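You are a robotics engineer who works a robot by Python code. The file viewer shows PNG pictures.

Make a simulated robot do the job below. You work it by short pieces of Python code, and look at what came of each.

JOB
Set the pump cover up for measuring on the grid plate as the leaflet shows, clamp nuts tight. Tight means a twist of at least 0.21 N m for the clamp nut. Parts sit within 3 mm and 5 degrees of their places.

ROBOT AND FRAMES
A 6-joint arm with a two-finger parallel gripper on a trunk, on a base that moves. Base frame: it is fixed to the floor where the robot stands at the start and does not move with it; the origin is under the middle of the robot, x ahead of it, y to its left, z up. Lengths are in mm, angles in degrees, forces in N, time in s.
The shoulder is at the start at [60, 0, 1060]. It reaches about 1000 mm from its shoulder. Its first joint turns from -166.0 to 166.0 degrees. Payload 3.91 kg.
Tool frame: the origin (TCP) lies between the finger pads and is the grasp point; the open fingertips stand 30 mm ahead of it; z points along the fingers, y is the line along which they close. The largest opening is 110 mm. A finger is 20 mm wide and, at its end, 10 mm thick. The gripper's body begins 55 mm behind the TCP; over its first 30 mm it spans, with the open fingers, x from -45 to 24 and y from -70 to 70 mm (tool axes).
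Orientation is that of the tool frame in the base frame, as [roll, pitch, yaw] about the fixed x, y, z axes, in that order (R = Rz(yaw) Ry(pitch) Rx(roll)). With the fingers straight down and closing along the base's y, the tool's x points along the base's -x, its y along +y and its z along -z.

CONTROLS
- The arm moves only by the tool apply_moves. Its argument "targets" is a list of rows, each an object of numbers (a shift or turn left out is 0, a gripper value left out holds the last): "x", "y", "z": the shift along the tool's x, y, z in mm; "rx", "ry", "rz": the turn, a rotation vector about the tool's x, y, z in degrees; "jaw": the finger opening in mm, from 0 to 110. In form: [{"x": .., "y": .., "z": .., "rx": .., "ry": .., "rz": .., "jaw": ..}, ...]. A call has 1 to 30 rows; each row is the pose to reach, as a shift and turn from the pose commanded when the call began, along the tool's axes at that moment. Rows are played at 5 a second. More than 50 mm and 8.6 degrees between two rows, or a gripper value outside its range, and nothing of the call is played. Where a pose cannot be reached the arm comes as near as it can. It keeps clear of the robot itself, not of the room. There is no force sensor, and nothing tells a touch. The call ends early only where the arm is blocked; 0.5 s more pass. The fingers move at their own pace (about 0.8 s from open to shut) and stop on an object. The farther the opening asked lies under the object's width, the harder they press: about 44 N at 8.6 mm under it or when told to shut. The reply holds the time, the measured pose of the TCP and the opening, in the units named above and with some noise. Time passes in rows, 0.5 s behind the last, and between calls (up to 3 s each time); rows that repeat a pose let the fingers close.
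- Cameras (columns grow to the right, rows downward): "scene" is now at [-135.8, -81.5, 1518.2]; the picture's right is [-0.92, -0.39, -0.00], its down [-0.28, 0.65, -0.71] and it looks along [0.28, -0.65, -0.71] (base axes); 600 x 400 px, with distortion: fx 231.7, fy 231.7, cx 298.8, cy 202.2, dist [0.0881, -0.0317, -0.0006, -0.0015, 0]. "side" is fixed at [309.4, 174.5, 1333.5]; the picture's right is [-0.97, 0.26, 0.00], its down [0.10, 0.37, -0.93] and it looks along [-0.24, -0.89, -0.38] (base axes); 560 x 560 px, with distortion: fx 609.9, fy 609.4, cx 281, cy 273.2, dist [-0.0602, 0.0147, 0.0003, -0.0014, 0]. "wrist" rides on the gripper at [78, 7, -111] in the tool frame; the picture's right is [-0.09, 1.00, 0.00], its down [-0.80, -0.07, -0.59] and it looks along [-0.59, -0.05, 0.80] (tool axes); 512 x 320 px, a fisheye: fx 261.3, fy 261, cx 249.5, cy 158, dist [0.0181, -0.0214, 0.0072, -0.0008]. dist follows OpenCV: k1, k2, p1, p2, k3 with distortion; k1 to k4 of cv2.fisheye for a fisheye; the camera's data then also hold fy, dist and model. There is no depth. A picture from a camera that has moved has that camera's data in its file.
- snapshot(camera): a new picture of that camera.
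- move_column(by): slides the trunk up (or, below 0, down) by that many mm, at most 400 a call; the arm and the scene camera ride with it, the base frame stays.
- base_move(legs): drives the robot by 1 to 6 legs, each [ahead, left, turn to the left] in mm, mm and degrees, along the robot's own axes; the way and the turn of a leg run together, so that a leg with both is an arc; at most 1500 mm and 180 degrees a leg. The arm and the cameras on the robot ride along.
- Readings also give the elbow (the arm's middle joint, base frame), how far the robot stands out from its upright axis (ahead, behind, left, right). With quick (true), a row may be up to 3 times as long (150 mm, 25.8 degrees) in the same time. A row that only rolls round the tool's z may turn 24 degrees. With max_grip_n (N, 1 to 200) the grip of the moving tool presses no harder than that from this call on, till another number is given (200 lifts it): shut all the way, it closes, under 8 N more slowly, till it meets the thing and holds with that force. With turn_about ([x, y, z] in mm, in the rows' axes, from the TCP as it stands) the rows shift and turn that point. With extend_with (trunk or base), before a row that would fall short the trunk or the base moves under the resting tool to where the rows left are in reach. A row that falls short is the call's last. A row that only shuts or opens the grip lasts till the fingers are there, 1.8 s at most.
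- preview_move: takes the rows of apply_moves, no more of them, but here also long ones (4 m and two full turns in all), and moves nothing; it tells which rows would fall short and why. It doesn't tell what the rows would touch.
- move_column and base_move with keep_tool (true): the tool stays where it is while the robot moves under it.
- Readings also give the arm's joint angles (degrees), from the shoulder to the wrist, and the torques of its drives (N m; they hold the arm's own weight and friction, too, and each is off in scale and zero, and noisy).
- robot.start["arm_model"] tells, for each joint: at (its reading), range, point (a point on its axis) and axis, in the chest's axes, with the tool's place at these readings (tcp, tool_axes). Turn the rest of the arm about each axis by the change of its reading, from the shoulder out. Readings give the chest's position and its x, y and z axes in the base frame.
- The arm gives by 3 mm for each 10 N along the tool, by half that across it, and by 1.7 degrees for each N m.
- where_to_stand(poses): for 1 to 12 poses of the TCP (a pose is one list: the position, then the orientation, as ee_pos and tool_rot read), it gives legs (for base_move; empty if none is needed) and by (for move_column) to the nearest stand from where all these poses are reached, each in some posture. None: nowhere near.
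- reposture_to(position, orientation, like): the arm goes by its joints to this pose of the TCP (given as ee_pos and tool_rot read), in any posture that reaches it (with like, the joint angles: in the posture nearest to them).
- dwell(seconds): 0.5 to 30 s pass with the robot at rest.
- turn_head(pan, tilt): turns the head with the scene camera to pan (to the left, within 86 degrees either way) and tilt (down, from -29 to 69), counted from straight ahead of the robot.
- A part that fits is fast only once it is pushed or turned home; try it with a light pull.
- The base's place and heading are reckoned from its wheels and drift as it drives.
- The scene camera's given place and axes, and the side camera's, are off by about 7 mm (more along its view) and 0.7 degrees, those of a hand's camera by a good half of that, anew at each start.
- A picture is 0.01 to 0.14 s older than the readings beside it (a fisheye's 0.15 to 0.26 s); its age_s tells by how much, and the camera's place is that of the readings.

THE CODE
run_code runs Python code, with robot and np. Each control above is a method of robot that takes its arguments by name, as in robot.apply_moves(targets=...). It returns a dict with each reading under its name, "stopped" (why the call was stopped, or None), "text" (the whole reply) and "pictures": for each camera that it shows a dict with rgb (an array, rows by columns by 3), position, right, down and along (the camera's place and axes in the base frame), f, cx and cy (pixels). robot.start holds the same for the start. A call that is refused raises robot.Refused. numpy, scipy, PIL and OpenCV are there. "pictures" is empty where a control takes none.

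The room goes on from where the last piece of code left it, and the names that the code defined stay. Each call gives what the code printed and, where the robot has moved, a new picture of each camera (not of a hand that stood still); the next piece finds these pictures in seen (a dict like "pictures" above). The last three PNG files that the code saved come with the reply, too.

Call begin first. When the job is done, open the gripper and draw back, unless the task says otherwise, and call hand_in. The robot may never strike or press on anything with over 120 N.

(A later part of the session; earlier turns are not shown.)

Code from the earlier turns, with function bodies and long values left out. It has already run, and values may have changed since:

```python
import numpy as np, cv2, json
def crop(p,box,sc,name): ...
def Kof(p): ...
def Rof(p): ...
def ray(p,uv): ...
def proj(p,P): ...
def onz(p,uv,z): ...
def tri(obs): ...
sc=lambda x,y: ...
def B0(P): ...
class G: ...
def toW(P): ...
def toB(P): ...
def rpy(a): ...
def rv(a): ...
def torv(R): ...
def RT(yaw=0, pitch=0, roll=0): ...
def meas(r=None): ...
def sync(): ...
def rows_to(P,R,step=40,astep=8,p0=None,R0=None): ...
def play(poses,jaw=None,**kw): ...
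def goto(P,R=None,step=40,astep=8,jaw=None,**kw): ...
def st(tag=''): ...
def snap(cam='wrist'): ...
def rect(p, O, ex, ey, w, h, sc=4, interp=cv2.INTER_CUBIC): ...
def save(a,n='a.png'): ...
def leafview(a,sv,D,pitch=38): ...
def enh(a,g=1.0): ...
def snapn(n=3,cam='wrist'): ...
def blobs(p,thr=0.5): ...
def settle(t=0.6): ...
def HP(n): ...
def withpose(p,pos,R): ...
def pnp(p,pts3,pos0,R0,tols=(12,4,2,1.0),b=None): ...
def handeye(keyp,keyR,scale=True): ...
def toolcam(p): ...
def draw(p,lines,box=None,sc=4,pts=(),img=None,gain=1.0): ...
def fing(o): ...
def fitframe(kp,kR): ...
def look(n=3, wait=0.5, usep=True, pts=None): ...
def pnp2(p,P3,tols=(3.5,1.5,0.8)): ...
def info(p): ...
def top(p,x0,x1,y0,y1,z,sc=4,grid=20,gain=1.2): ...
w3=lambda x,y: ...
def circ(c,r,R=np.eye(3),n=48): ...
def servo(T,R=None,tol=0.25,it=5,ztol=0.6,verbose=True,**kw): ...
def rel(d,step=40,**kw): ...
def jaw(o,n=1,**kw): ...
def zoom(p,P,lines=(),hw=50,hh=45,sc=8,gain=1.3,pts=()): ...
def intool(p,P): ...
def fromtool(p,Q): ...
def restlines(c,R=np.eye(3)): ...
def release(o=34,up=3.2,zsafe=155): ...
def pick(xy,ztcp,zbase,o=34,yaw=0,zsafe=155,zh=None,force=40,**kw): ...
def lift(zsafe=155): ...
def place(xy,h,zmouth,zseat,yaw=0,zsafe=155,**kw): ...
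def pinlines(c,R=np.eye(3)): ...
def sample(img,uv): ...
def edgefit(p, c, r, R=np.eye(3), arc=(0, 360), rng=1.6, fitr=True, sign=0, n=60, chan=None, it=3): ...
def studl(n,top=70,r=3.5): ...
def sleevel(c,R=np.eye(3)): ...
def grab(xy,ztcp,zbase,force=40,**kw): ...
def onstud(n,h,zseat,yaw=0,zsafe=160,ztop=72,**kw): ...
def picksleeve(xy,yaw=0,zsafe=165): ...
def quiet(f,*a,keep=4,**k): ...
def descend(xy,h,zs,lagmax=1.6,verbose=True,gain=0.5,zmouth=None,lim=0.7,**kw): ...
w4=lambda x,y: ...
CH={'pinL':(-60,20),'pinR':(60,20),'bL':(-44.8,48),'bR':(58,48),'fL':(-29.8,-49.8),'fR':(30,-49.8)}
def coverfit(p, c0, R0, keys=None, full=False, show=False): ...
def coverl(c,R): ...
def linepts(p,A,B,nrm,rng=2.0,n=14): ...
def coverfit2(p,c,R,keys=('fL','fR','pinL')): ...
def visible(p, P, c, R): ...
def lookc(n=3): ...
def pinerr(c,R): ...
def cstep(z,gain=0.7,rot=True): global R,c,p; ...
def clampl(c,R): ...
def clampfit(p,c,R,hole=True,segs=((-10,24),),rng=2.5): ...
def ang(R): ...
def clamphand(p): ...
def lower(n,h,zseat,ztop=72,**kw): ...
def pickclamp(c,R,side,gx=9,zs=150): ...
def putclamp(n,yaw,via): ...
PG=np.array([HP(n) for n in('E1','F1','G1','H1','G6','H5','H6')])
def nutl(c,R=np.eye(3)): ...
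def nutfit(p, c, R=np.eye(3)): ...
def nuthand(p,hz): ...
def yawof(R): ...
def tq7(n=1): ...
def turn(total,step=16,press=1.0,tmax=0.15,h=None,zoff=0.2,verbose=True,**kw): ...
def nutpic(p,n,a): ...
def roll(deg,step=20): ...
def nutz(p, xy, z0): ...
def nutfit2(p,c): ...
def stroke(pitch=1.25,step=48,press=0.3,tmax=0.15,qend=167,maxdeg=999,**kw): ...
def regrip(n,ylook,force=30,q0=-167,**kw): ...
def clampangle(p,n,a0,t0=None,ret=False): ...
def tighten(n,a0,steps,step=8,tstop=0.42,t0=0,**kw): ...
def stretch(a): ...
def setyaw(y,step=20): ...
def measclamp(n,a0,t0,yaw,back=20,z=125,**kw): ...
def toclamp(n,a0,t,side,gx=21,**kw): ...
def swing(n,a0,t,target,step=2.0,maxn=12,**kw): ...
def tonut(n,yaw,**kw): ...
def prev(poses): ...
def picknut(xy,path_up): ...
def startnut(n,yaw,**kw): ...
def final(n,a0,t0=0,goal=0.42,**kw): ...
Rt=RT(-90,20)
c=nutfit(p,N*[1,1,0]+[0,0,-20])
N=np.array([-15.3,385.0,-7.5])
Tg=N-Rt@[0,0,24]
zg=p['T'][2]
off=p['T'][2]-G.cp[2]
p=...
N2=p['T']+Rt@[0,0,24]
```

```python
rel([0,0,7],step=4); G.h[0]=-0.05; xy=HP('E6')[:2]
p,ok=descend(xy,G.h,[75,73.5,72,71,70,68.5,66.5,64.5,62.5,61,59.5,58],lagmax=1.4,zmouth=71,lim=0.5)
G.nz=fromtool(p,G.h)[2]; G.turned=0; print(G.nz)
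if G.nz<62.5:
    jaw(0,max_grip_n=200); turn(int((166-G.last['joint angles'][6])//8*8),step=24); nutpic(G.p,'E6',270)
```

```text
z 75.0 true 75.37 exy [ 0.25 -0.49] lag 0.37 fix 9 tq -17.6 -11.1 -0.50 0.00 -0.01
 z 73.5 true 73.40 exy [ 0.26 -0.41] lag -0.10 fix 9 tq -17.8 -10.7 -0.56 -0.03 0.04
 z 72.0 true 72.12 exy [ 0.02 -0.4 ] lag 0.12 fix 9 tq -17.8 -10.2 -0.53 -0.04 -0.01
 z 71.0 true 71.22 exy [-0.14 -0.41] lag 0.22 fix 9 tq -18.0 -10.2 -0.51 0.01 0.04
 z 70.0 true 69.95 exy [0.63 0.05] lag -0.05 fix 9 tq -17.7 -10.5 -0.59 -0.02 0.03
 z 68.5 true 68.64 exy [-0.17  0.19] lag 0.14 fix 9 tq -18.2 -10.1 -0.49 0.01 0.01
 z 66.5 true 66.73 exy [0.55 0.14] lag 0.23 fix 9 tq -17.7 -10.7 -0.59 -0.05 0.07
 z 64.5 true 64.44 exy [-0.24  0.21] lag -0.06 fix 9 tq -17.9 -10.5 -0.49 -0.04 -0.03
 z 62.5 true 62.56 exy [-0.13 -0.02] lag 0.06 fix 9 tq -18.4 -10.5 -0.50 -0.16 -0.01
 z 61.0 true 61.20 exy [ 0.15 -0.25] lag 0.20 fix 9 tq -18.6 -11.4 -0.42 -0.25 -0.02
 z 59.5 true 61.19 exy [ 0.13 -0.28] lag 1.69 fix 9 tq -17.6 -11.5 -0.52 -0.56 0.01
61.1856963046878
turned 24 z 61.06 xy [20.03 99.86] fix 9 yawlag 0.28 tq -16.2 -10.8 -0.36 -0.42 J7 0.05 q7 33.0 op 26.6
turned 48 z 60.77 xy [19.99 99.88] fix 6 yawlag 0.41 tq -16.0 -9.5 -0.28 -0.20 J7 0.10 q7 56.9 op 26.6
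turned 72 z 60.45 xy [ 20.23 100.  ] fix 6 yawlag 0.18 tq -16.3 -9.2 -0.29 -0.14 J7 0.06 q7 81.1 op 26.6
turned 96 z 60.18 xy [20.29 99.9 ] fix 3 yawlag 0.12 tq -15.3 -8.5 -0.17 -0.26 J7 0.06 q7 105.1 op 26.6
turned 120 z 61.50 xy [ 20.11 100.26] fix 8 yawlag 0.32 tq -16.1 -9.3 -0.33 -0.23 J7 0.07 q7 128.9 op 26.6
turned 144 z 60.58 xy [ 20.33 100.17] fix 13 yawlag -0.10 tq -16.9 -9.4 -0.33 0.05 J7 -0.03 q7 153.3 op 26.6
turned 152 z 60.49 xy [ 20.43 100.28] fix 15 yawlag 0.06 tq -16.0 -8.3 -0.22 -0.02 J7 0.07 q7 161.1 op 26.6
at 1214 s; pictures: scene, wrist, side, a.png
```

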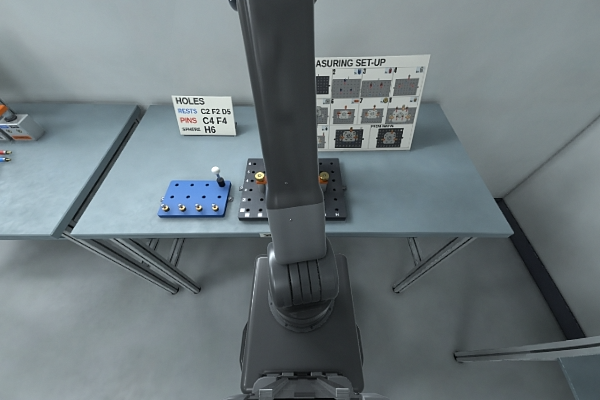

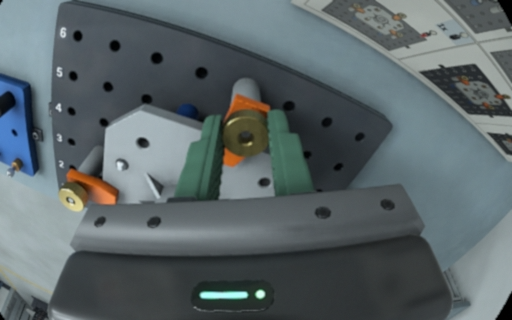

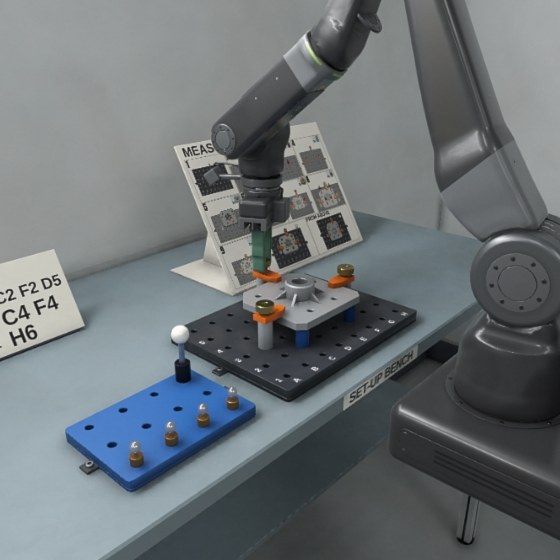

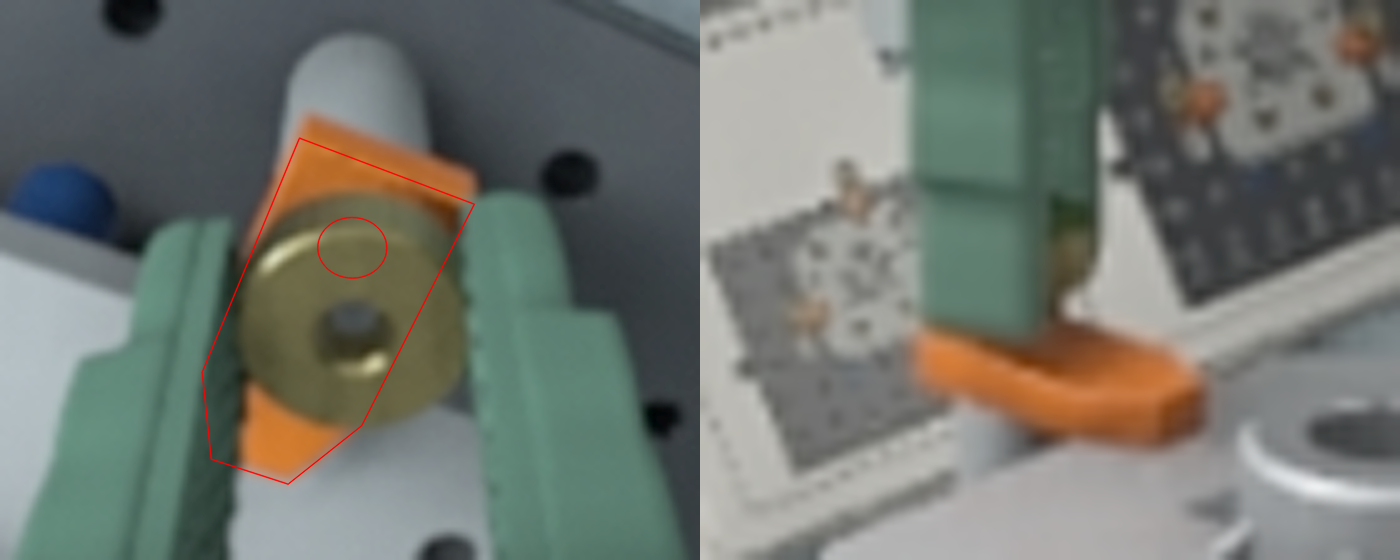

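```python
G.nz=60.65
for k in range(3):
    regrip('E6',-150,force=200); ok=quiet(stroke,step=48,keep=2)
    if not ok: print('torque'); break
regrip('E6',-150,force=200); ok,t=quiet(final,'E6',270,keep=12); print(ok,t)
if not ok:
    regrip('E6',-150,force=200,q0=-80); ok,t=final('E6',270,t0=t); print(ok,t)
jaw(40); x=measclamp('E6',270,t-2,0,back=5)
save(zoom(G.p,[20,85,56],clampl(HP('E6')+[x[2],-x[1],56.1],rv([0,0,270+x[0]])),hw=70,hh=56,sc=6))
```

```text
tool [ 18.98 100.12  96.13] fix 14
J7 at grip 0.04
turned 440 z 59.88 pred 59.65 xy [21.19 99.41] fix 5 yawlag -0.45 tq -17.2 -9.6 0.25 -0.17 J7 0.03 0.08 q7 121.4 op 26.9
turned 486 z 59.30 pred 59.49 xy [20.86 99.08] fix 16 yawlag -0.07 tq -15.9 -10.2 0.35 -0.48 J7 0.04 0.06 q7 166.8 op 26.9
tool [ 19.77 100.08  95.13] fix 14
J7 at grip 0.013333333333333334
turned 774 z 58.94 pred 58.49 xy [ 20.22 100.16] fix 6 yawlag 0.08 tq -18.1 -10.5 -0.51 -0.03 J7 0.08 -0.17 q7 120.8 op 26.6
turned 820 z 57.63 pred 58.33 xy [20.39 99.99] fix 15 yawlag -0.07 tq -17.0 -9.3 -0.35 0.00 J7 0.05 -0.06 q7 167.4 op 26.6
tool [ 19.8  100.11  93.45] fix 14
J7 at grip 0.016666666666666666
turned 1108 z 57.89 pred 57.33 xy [ 20.33 100.28] fix 6 yawlag 0.22 tq -16.8 -9.6 -0.34 0.01 J7 0.11 -0.02 q7 120.5 op 26.6
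turned 1154 z 57.49 pred 57.17 xy [20.39 99.89] fix 16 yawlag 0.02 tq -16.8 -8.9 -0.35 0.01 J7 0.02 -0.05 q7 167.3 op 26.6
tool [20.7  99.32 92.97] fix 14
J7 at grip 0.03666666666666667
turned 1362 J7 [-0.05, 0.17] lag -0.02 q7 41.5 clamp 0.3 z 55.84 op 26.5
turned 1378 J7 [0.06, 0.13] lag 0.14 q7 57.3 clamp 0.9 z 55.57 op 26.4
turned 1394 J7 [0.15, 0.05] lag 0.29 q7 72.9 clamp 0.3 z 55.57 op 26.4
turned 1402 J7 [0.1, -0.04] lag 0.08 q7 81.3 clamp -0.1 z 55.27 op 26.4
turned 1418 J7 [0.18, 0.1] lag 0.43 q7 96.8 clamp 0.1 z 55.42 op 26.4
turned 1426 J7 [0.21, 0.1] lag 0.15 q7 104.9 clamp 0.3 z 55.07 op 26.4
turned 1434 J7 [0.16, 0.04] lag 0.09 q7 112.9 clamp -1.8 z 55.24 op 26.4
turned 1442 J7 [0.12, 0.11] lag 0.10 q7 121.1 clamp nan z 55.55 op 26.4
turned 1458 J7 [0.21, 0.06] lag 0.06 q7 137.1 clamp nan z 55.59 op 26.4
turned 1466 J7 [0.23, 0.18] lag 0.10 q7 144.9 clamp nan z 55.37 op 26.4
turned 1474 J7 [0.18, 0.05] lag 0.11 q7 152.7 clamp nan z 55.20 op 26.4
turned 1482 J7 [0.32, 0.12] lag 0.20 q7 160.6 clamp nan z 55.16 op 26.4
False -1.8
tool [19.85 99.74 91.08] fix 14
J7 at grip 0.04666666666666667
turned 1498 J7 [0.33, 0.2] lag 0.29 q7 -64.4 clamp -4.1 z 56.09 op 26.8
turned 1506 J7 [0.37, 0.19] lag 0.30 q7 -56.2 clamp -4.9 z 56.27 op 26.8
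turned 1514 J7 [0.37, 0.09] lag 0.35 q7 -48.4 clamp -5.1 z 56.03 op 26.6
turned 1522 J7 [0.26, 0.23] lag 0.08 q7 -40.1 clamp -5.4 z 55.93 op 26.6
turned 1530 J7 [0.43, 0.07] lag 0.45 q7 -32.3 clamp -5.7 z 55.99 op 26.6
turned 1538 J7 [0.41, 0.14] lag 0.32 q7 -24.2 clamp -5.9 z 55.86 op 26.6
turned 1546 J7 [0.4, 0.26] lag 0.20 q7 -15.9 clamp -6.8 z 55.87 op 26.6
turned 1554 J7 [0.45, 0.32] lag 0.51 q7 -8.1 clamp -7.1 z 55.96 op 26.2
True -7.1
clamp E6 angle -6.79 shift [-0.45  0.05] 40 2.3 fix 10
at 1344 s; pictures: scene, wrist, side, a.png
```

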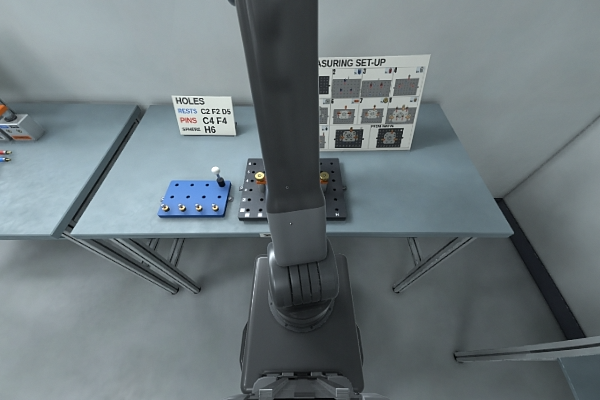

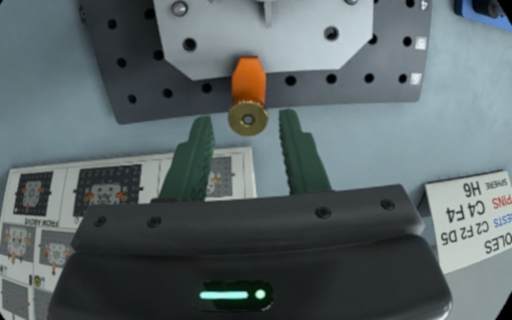

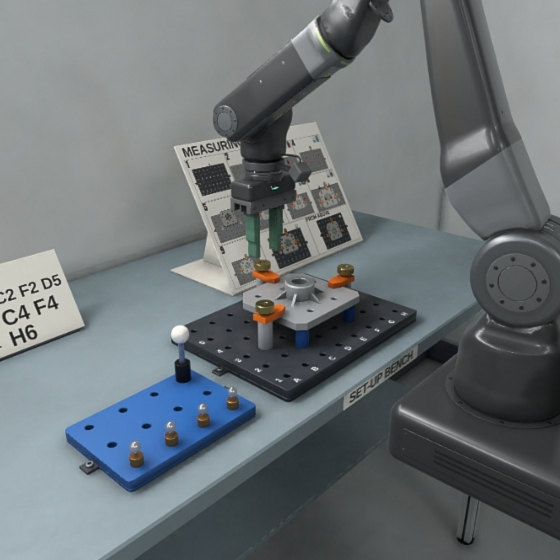

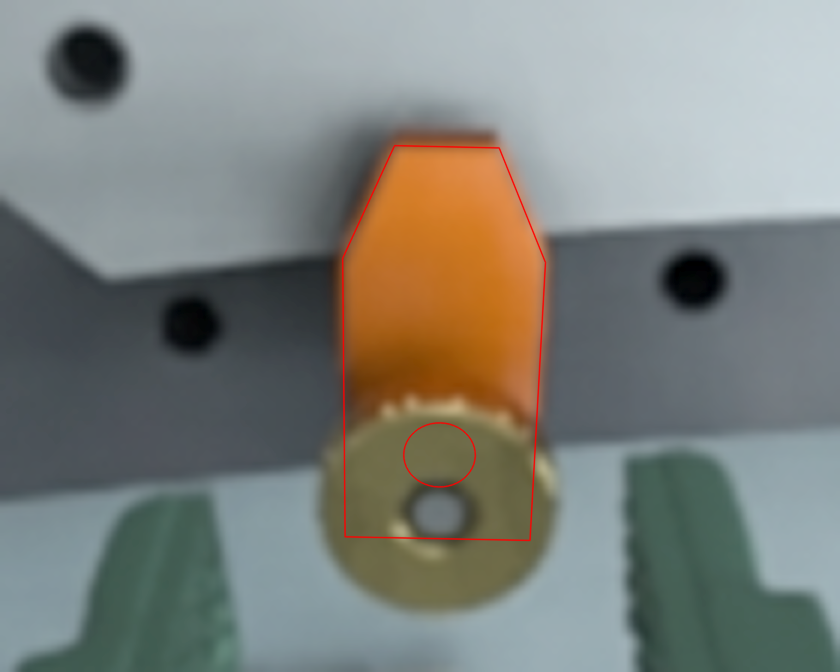

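```python
t=x[0]; toclamp('E6',270,t,1); e=np.r_[(HP('E6')+rv([0,0,270+t])@[21,0,0])[:2],79]-G.p['T']
if np.hypot(*e[:2])>0.5: rel(e*[0.8,0.8,0])
jaw(0,max_grip_n=200); print(G.last['opening']); t=swing('E6',270,t,1.8,maxn=7)
tonut('E6',15); tighten('E6',270,4,step=4,t0=1.5,tstop=0.5)
jaw(40); x=measclamp('E6',270,1,0,back=5)
```

```text
at [-0.37  0.43  0.2 ] 7 [-0.69, -17.5, 0.19, -9.08, -0.51, -0.03, 0.03]
22.8
clamp -6.1 tool turned 1.8 T-cmd [ 0.72  0.37 -2.27] lag -0.40 tq [-1.91, -16.31, 0.38, -6.82, -0.29, 0.36, -0.59] fix 7
clamp -4.9 tool turned 3.6 T-cmd [ 0.46  0.21 -2.24] lag -0.58 tq [-0.63, -16.31, 0.1, -6.56, -0.62, 0.43, -0.68] fix 8
clamp -3.4 tool turned 5.6 T-cmd [ 0.2   0.16 -2.23] lag -0.66 tq [-0.39, -16.42, 0.14, -6.22, -0.69, 0.4, -0.78] fix 8
clamp -1.7 tool turned 7.5 T-cmd [ 0.23  0.09 -2.15] lag -0.74 tq [-0.16, -16.11, 0.05, -8.48, -0.87, 0.26, -0.75] fix 8
clamp -0.1 tool turned 9.5 T-cmd [ 0.12  0.05 -2.18] lag -0.71 tq [-0.31, -17.62, 0.36, -6.8, -0.84, 0.52, -0.82] fix 8
clamp 1.9 tool turned 11.4 T-cmd [ 0.12  0.02 -2.25] lag -0.77 tq [-0.52, -17.27, 0.12, -6.46, -0.77, 0.67, -0.69] fix 8
nut gripped [20.18 99.72 89.75] 27.2 J7 0.0225
turned 1558 J7 [0.34, 0.16] yawlag 0.40 q7 -2.2 clamp 2.8 z 56.46 fix 10 tq [-18.12, -0.03, -10.42, -0.3, 0.0]
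turned 1562 J7 [0.17, -0.01] yawlag 0.33 q7 1.9 clamp 2.7 z 56.53 fix 9 tq [-17.92, 0.22, -10.22, -0.28, -0.05]
turned 1566 J7 [0.26, 0.15] yawlag 0.47 q7 5.8 clamp 2.1 z 56.54 fix 10 tq [-18.42, 0.25, -9.71, -0.37, -0.05]
turned 1570 J7 [0.46, 0.15] yawlag 0.35 q7 9.9 clamp 2.0 z 56.57 fix 9 tq [-18.28, 0.49, -11.78, -0.42, -0.19]
clamp E6 angle 1.83 shift [-0.4  -0.09] 40 3.2 fix 10
at 1375 s; pictures: scene, wrist, side
```

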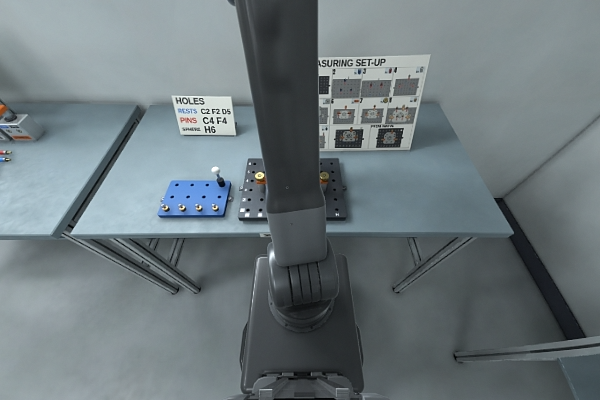

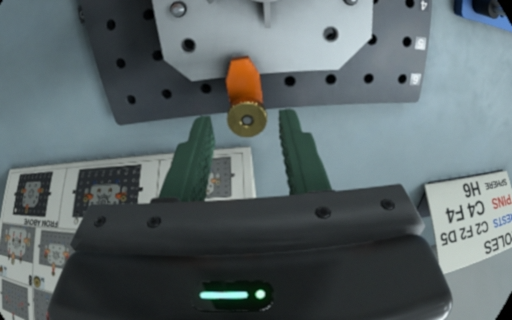

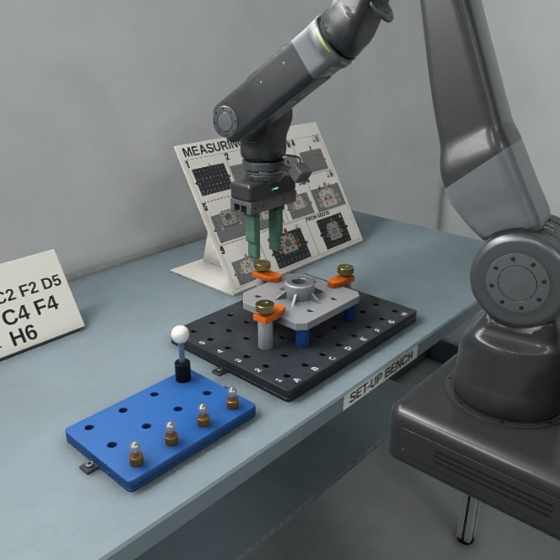

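```python
tonut('E6',15); tighten('E6',270,4,step=8,t0=1.8,tstop=0.42)
jaw(40); x=measclamp('E6',270,0,0,back=5)
goto([G.cp[0],G.cp[1],135]); goto([100,-20,135],RT(60)); G.q7c=G.last['joint angles'][6]+60
tonut('G3',90); tighten('G3',180,1,step=6,t0=0,tstop=0.5)
jaw(40); x=measclamp('G3',180,0,-90,back=5,pts=PG)
```

```text
nut gripped [ 20.62 100.22  91.17] 26.6 J7 0.022500000000000003
turned 1578 J7 [0.22, 0.07] yawlag 0.46 q7 2.0 clamp 1.6 z 56.27 fix 10 tq [-16.95, -0.04, -10.23, -0.26, 0.01]
turned 1586 J7 [0.33, 0.29] yawlag 0.34 q7 10.1 clamp 1.3 z 56.26 fix 9 tq [-18.21, 0.13, -10.62, -0.34, 0.07]
turned 1594 J7 [0.51, 0.29] yawlag 0.34 q7 18.2 clamp 1.4 z 56.17 fix 9 tq [-16.95, 0.33, -9.04, -0.32, -0.01]
turned 1602 J7 [0.55, 0.29] yawlag 0.39 q7 26.1 clamp 0.5 z 56.10 fix 8 tq [-18.25, 0.19, -10.24, -0.52, -0.08]
clamp E6 angle 0.59 shift [-0.5  -0.24] 40 3.4 fix 10
nut gripped [100.62 -19.64  91.05] 26.5 J7 -0.015
turned 1608 J7 [0.49, 0.31] yawlag 0.55 q7 -85.9 clamp -0.4 z 56.73 fix 15 tq [-11.69, 0.16, -7.0, -0.03, 0.42]
clamp G3 angle -0.15 shift [-0.16 -0.04] 40 2.4 fix 5
at 1410 s; pictures: scene, wrist, side
```

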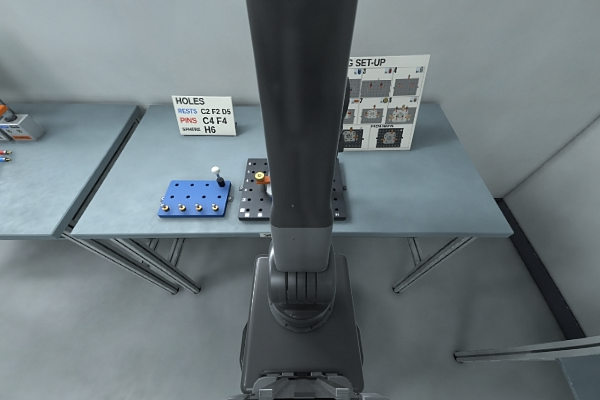

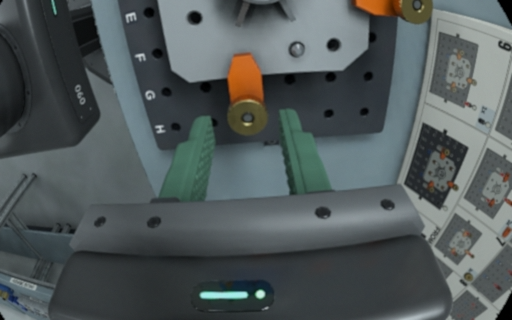

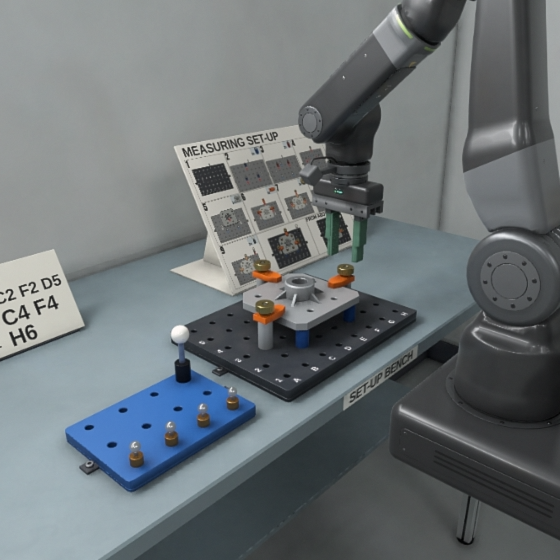

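```python
goto([G.cp[0],G.cp[1],135]); goto([-100,-20,135],RT(-45)); G.q7c=G.last['joint angles'][6]-45
tonut('B3',-45); tighten('B3',0,1,step=6,t0=0,tstop=0.5)
jaw(40); x=measclamp('B3',0,0,90,back=5)
G.hv=[]
for P,y in(([0,-10,150],90),([0,-20,150],0),([0,30,150],0),([0,0,150],-90)):
    goto(P,RT(y),jaw=110); p=look(5); G.hv.append(p); print(p['fix'],round(p['rms'],2),end=' | ')
print()
G.PH={}
for k in('fL','fR','bL','bR'):
    obs=[]
    for p in G.hv:
        X=np.r_[CH[k],46.2]+[0,-0.5,0]; q=proj(p,X)[0]
        if not(10<q[0]<500 and 10<q[1]<185): continue
        e=edgefit(p,X,5,sign=1,rng=2); 
        if e[2]<0.12 and 4.6<e[1]<5.4: obs.append((p,proj(p,e[0])[0])); print(k,e[0],round(e[1],2))
    X,err=tri(obs); G.PH[k]=X; print(k,'=>',X,err)
```

```text
nut gripped [-99.95 -20.11  91.1 ] 26.8 J7 0.0275
turned 1614 J7 [0.34, 0.29] yawlag 0.56 q7 82.5 clamp 1.0 z 56.67 fix 15 tq [-13.32, 0.13, -9.7, -0.38, -0.44]
clamp B3 angle 0.53 shift [-0.59  0.09] 40 4.0 fix 10
9 0.13 | 13 0.08 | 14 0.21 | 7 0.14 | 
fL [-30.03 -50.47  46.2 ] 5.04
fL [-30.42 -50.71  46.2 ] 5.18
fL [-30.19 -50.43  46.2 ] 4.9
fL => [-30.26 -50.56  45.85] [0.07, 0.24, 0.17]
fR [ 29.86 -50.25  46.2 ] 5.11
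fR [ 29.54 -50.53  46.2 ] 5.02
fR [ 29.71 -50.45  46.2 ] 4.87
fR => [ 29.73 -50.42  45.94] [0.17, 0.18, 0.14]
bL [-45.05  47.61  46.2 ] 5.24
bL [-45.2   47.08  46.2 ] 5.07
bL [-45.22  47.05  46.2 ] 5.2
bL [-45.32  47.37  46.2 ] 5.12
bL => [-45.29  47.51  45.65] [0.27, 0.04, 0.21, 0.09]
bR [57.42 47.71 46.2 ] 5.23
bR [57.45 47.17 46.2 ] 4.73
bR [57.49 47.39 46.2 ] 4.88
bR [57.65 47.32 46.2 ] 4.88
bR => [57.49 47.39 46.26] [0.36, 0.21, 0.03, 0.14]
at 1439 s; pictures: scene, wrist, side
```

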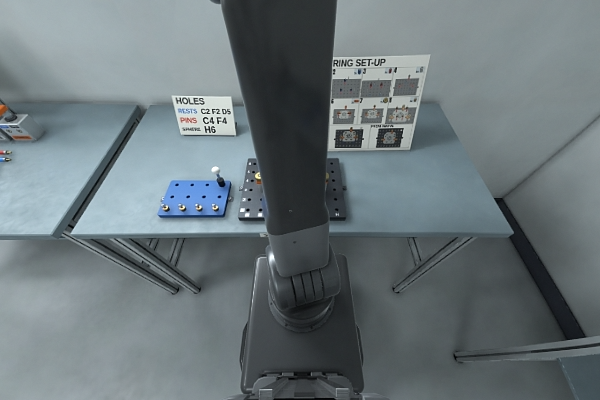

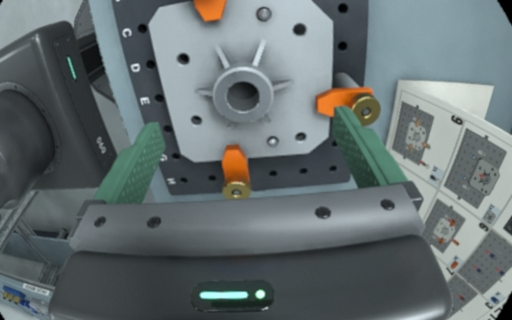

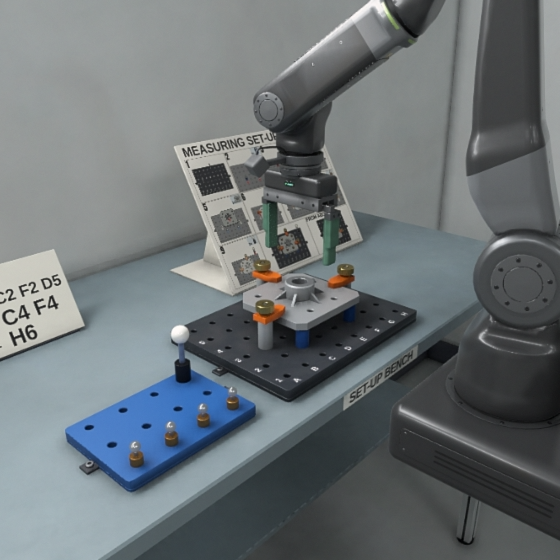

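```python
G.PH={'fL':np.array([-30.22,-50.53]),'fR':np.array([29.72,-50.43]),'bL':np.array([-45.22,47.35]),'bR':np.array([57.52,47.42])}
goto([-100,-60,150],RT(0),jaw=30); goto([-240,-95,150]); goto([-240,-95,62],step=20); p=look(5); info(p)
def plugl(c,R=np.eye(3)): return [circ(c+R@[0,0,12],8,R),circ(c,8,R),circ(c+R@[0,0,23],6,Rof(p))]
save(np.vstack([np.hstack([zoom(p,[x,-95,8],plugl(np.array([x,-95,-4.])),hw=30,hh=26,sc=9) for x in(-240,-290,-340)]),np.hstack([zoom(p,[x,-95,8],hw=30,hh=26,sc=9) for x in(-240,-290,-340)])]))
```

```text
fix 11 0.07 T [-238.75  -95.05   60.68] T-cmd [ 1.25 -0.05 -1.32] T-T0 [-0.12 -0.26 -0.57] rot [-0.01  0.03 -0.12]
at 1446 s; pictures: scene, wrist, side, a.png
```

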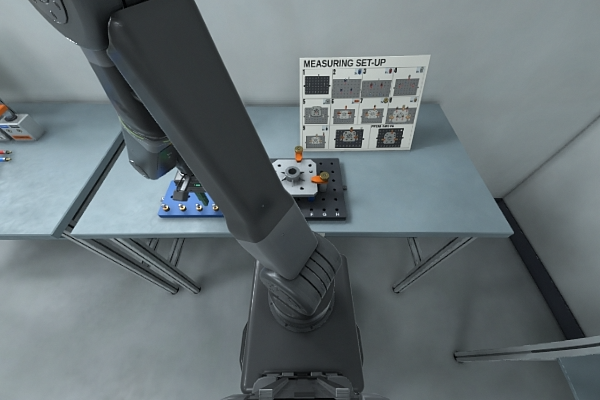

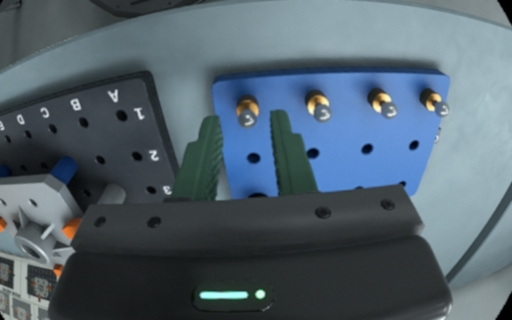

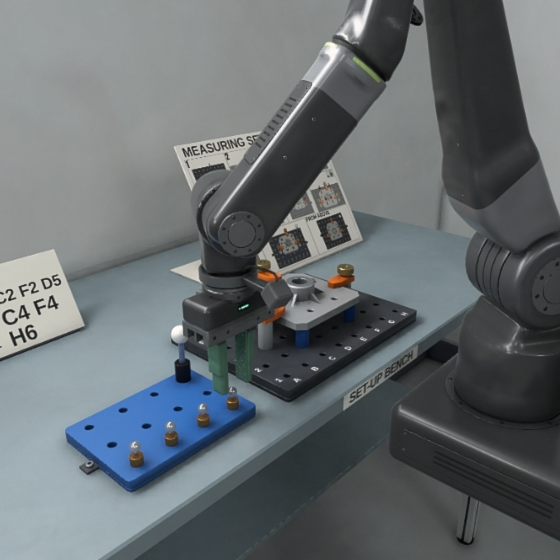

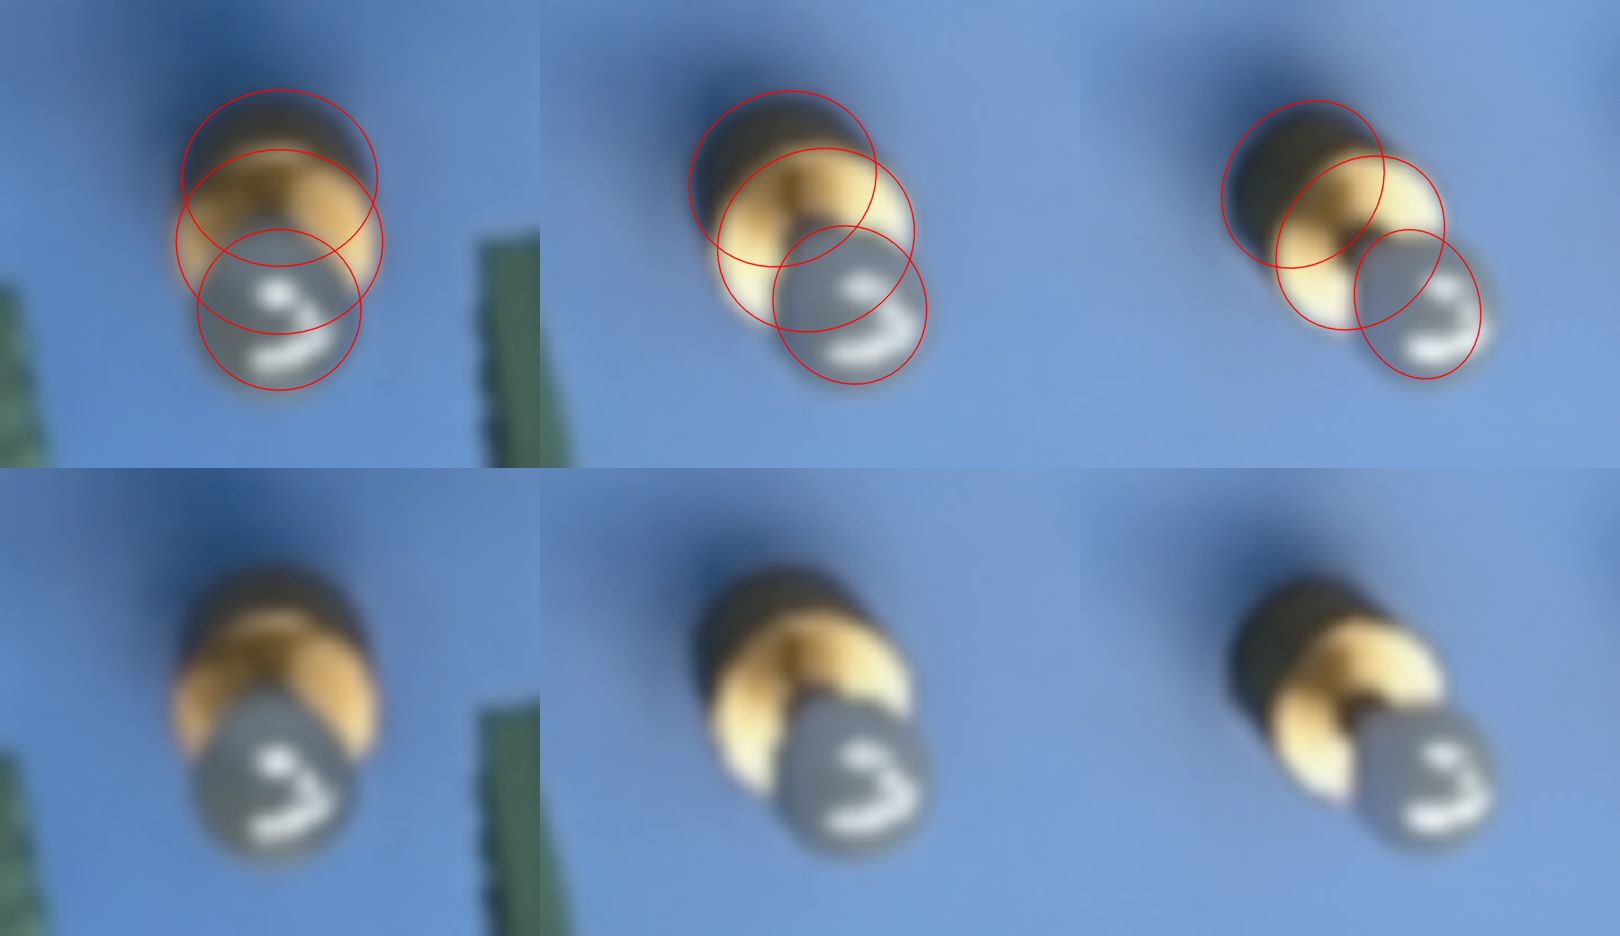

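```python
def pickplug(x):
    xy=np.array([x,-95.05]); goto(np.r_[xy,150],RT(0),jaw=30); goto(np.r_[xy,62],step=20)
    p=grab(xy,28.8,-4.2); lift(150); p=look(4); G.h[1]=0.0; c=fromtool(p,G.h); G.extra=np.vstack([G.extra,[x-0.1,-95.1,-4]])
    save(np.hstack([zoom(p,c+[0,0,12],plugl(c),hw=32,hh=32,sc=8),zoom(p,c+[0,0,12],hw=32,hh=32,sc=8),zoom(snapn(4,'side'),c,hw=20,hh=16,sc=16)]))
goto([-240,-95,62]); xy=np.array([-239.8,-95.05]); p=grab(xy,28.8,-4.2); lift(150); p=look(4); G.h[1]=0.0; c=fromtool(p,G.h); G.extra=np.vstack([G.extra,[-239.9,-95.1,-4]])
save(np.hstack([zoom(p,c+[0,0,12],plugl(c),hw=32,hh=32,sc=8),zoom(p,c+[0,0,12],hw=32,hh=32,sc=8),zoom(snapn(4,'side'),c,hw=20,hh=16,sc=16)]))
```

```text
at 8 [-0.47 -0.17 -0.05]
held 14.2 fix 8 h [ 0.12 -0.42 33.27]
at 1454 s; pictures: scene, wrist, side, a.png
```

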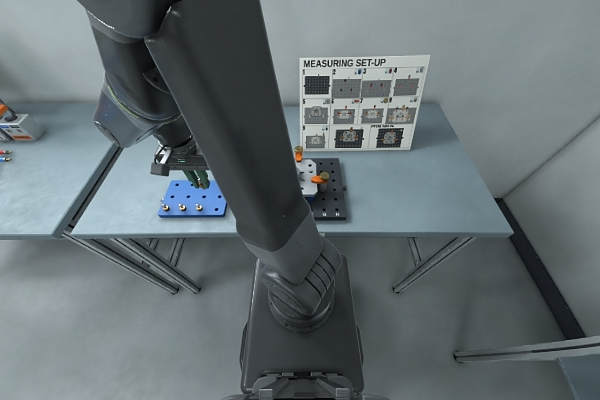

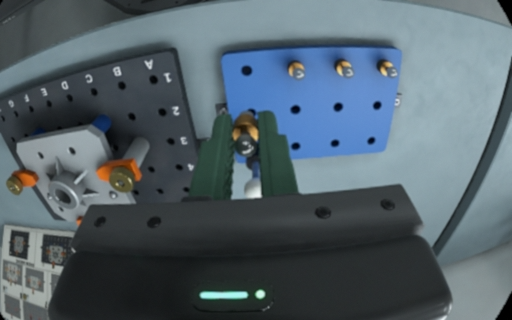

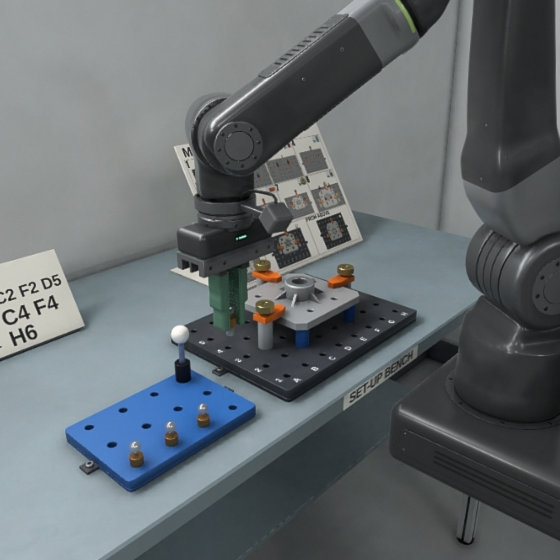

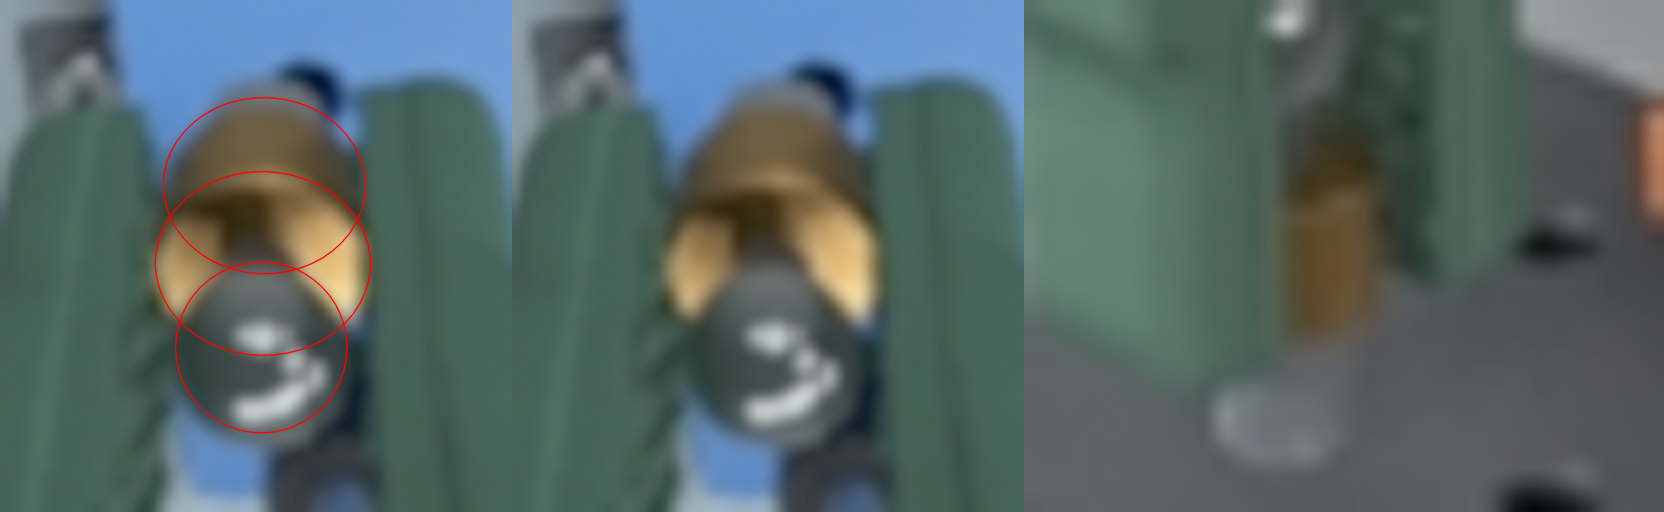

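```python
def place(xy,h,zmouth,zseat,yaw=0,zsafe=150,**kw):
    xy=np.array(xy,float); R=RT(yaw); d=R@h
    goto(np.r_[xy,0]-d*[1,1,0]+[0,0,zsafe],R); goto(np.r_[xy,zmouth+20]-d,step=25); goto(np.r_[xy,zmouth+10]-d,step=5)
    zs=[zmouth+7,zmouth+4]+list(np.arange(zmouth+2,zseat+1.4,-1.5))
    p,ok=descend(xy,h,zs,lagmax=1.8,zmouth=zmouth-1.5,lim=0.5,**kw)
    if not ok: return p,False
    p,ok=descend(xy,h,zseat+np.array([0.5,-1,-2.5,-4]),lagmax=2.0,zmouth=99,lim=0.3,**kw)
    return p,abs(fromtool(p,h)[2]-zseat)<0.9
G.h[0]=0.0
p,ok=place(G.PH['fL'],G.h,57,46); print(ok); c=fromtool(p,G.h)
save(np.hstack([zoom(p,c+[0,0,12],plugl(c),hw=32,hh=32,sc=8),zoom(snapn(4,'side'),c,hw=40,hh=32,sc=8)]))
```

```text
z 64.0 true 63.87 exy [-0.14  0.14] lag -0.13 fix 21 tq -10.8 -8.4 -0.45 -0.01 -0.01
 z 61.0 true 60.94 exy [0.19 0.18] lag -0.06 fix 20 tq -10.8 -8.1 -0.45 0.03 0.12
 z 59.0 true 59.11 exy [-0.29 -1.17] lag 0.11 fix 21 tq -10.5 -8.4 -0.40 0.00 0.01
 z 57.5 true 57.34 exy [-0.88 -0.25] lag -0.16 fix 20 tq -10.8 -8.1 -0.40 0.01 -0.01
 z 56.0 true 55.96 exy [-0.18  0.16] lag -0.04 fix 21 tq -11.4 -8.2 -0.33 0.04 0.03
 z 54.5 true 55.12 exy [-0.03  0.32] lag 0.62 fix 20 tq -10.8 -8.2 -0.30 -0.20 0.01
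 z 53.0 true 52.57 exy [ 0.07 -0.02] lag -0.43 fix 20 tq -11.1 -8.0 -0.25 0.00 0.04
 z 51.5 true 52.32 exy [ 0.08 -0.1 ] lag 0.82 fix 20 tq -11.3 -6.8 -0.15 0.17 0.02
 z 50.0 true 49.94 exy [ 0.21 -0.15] lag -0.06 fix 20 tq -10.6 -7.0 -0.07 0.22 -0.03
 z 48.5 true 48.67 exy [ 0.19 -0.2 ] lag 0.17 fix 19 tq -10.4 -6.4 -0.13 0.27 0.03
 z 46.5 true 46.45 exy [-0.   -0.15] lag -0.05 fix 18 tq -10.9 -7.2 0.06 0.08 0.01
 z 45.0 true 45.71 exy [-0.05 -0.12] lag 0.71 fix 18 tq -10.6 -6.5 0.24 0.12 -0.08
 z 43.5 true 45.70 exy [-0.1  -0.15] lag 2.20 fix 18 tq -9.1 -5.5 0.31 0.03 -0.04
True
at 1472 s; pictures: scene, wrist, side, a.png
```

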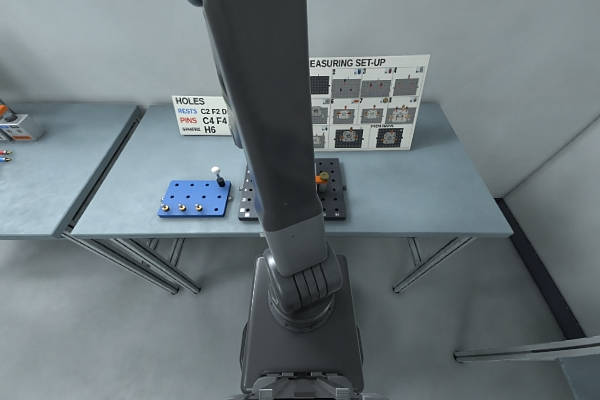

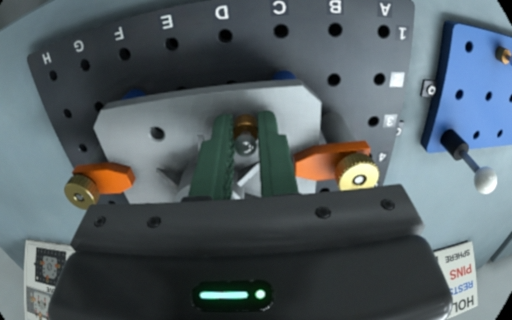

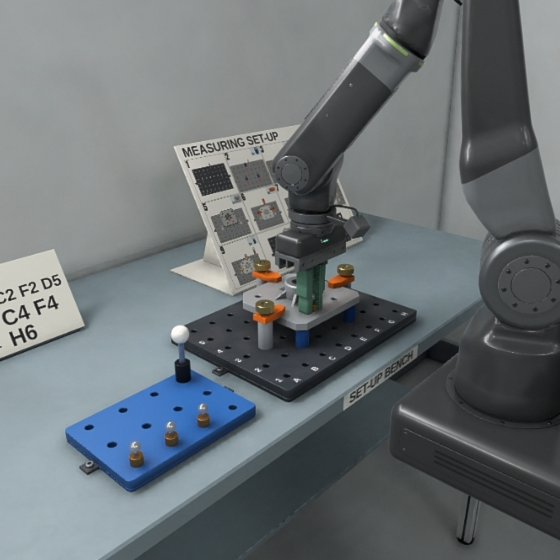

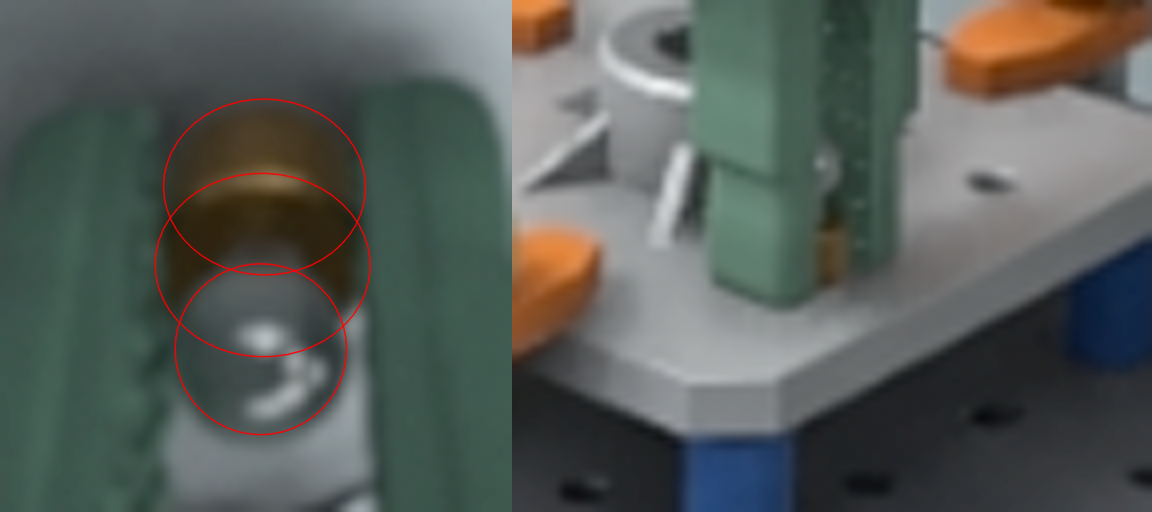

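```python
release(o=27,up=2.0,zsafe=150)
pickplug(-289.85); G.h[0]-=0.1; print(G.h)
p,ok=quiet(place,G.PH['fR'],G.h,57,46,keep=11); print(ok)
if ok:
    release(o=27,up=2.0,zsafe=150); pickplug(-339.85); G.h[0]-=0.1; print(G.h)
```

```text
at 6 [-0.28  0.7   0.2 ]
held 14.4 fix 5 h [ 1.07  0.04 32.58]
[ 0.97  0.   32.58]
 z 59.0 true 59.13 exy [-0.3   0.57] lag 0.13 fix 18 tq -11.1 -8.3 -0.37 -0.03 0.04
 z 57.5 true 56.84 exy [-0.36  0.6 ] lag -0.66 fix 17 tq -10.7 -8.1 -0.42 -0.01 0.02
 z 56.0 true 55.28 exy [ 0.06 -0.32] lag -0.72 fix 18 tq -10.9 -8.1 -0.43 -0.03 0.02
 z 54.5 true 54.02 exy [ 0.14 -0.4 ] lag -0.48 fix 17 tq -10.5 -6.8 -0.27 0.27 0.05
 z 53.0 true 51.55 exy [-0.02 -0.19] lag -1.45 fix 18 tq -11.3 -7.8 -0.46 -0.03 0.00
 z 51.5 true 50.06 exy [0.06 0.12] lag -1.44 fix 17 tq -11.5 -9.0 -0.40 -0.14 0.03
 z 50.0 true 48.82 exy [0.02 0.03] lag -1.18 fix 18 tq -11.1 -8.2 -0.43 -0.11 0.07
 z 48.5 true 47.47 exy [0.12 0.14] lag -1.03 fix 18 tq -11.3 -8.7 -0.41 -0.22 0.02
 z 46.5 true 47.12 exy [ 0.   -0.22] lag 0.62 fix 18 tq -11.5 -7.3 -0.37 0.04 0.03
 z 45.0 true 45.61 exy [-0. -0.] lag 0.61 fix 18 tq -10.9 -7.0 -0.23 -0.08 -0.04
 z 43.5 true 45.58 exy [0.23 0.06] lag 2.08 fix 18 tq -8.7 -6.3 -0.38 -0.14 -0.05
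True
at 5 [-0.16  0.31  0.06]
held 14.5 fix 6 h [ 0.04 -0.42 33.  ]
[-0.06  0.   33.  ]
at 1523 s; pictures: scene, wrist, side, a.png
```

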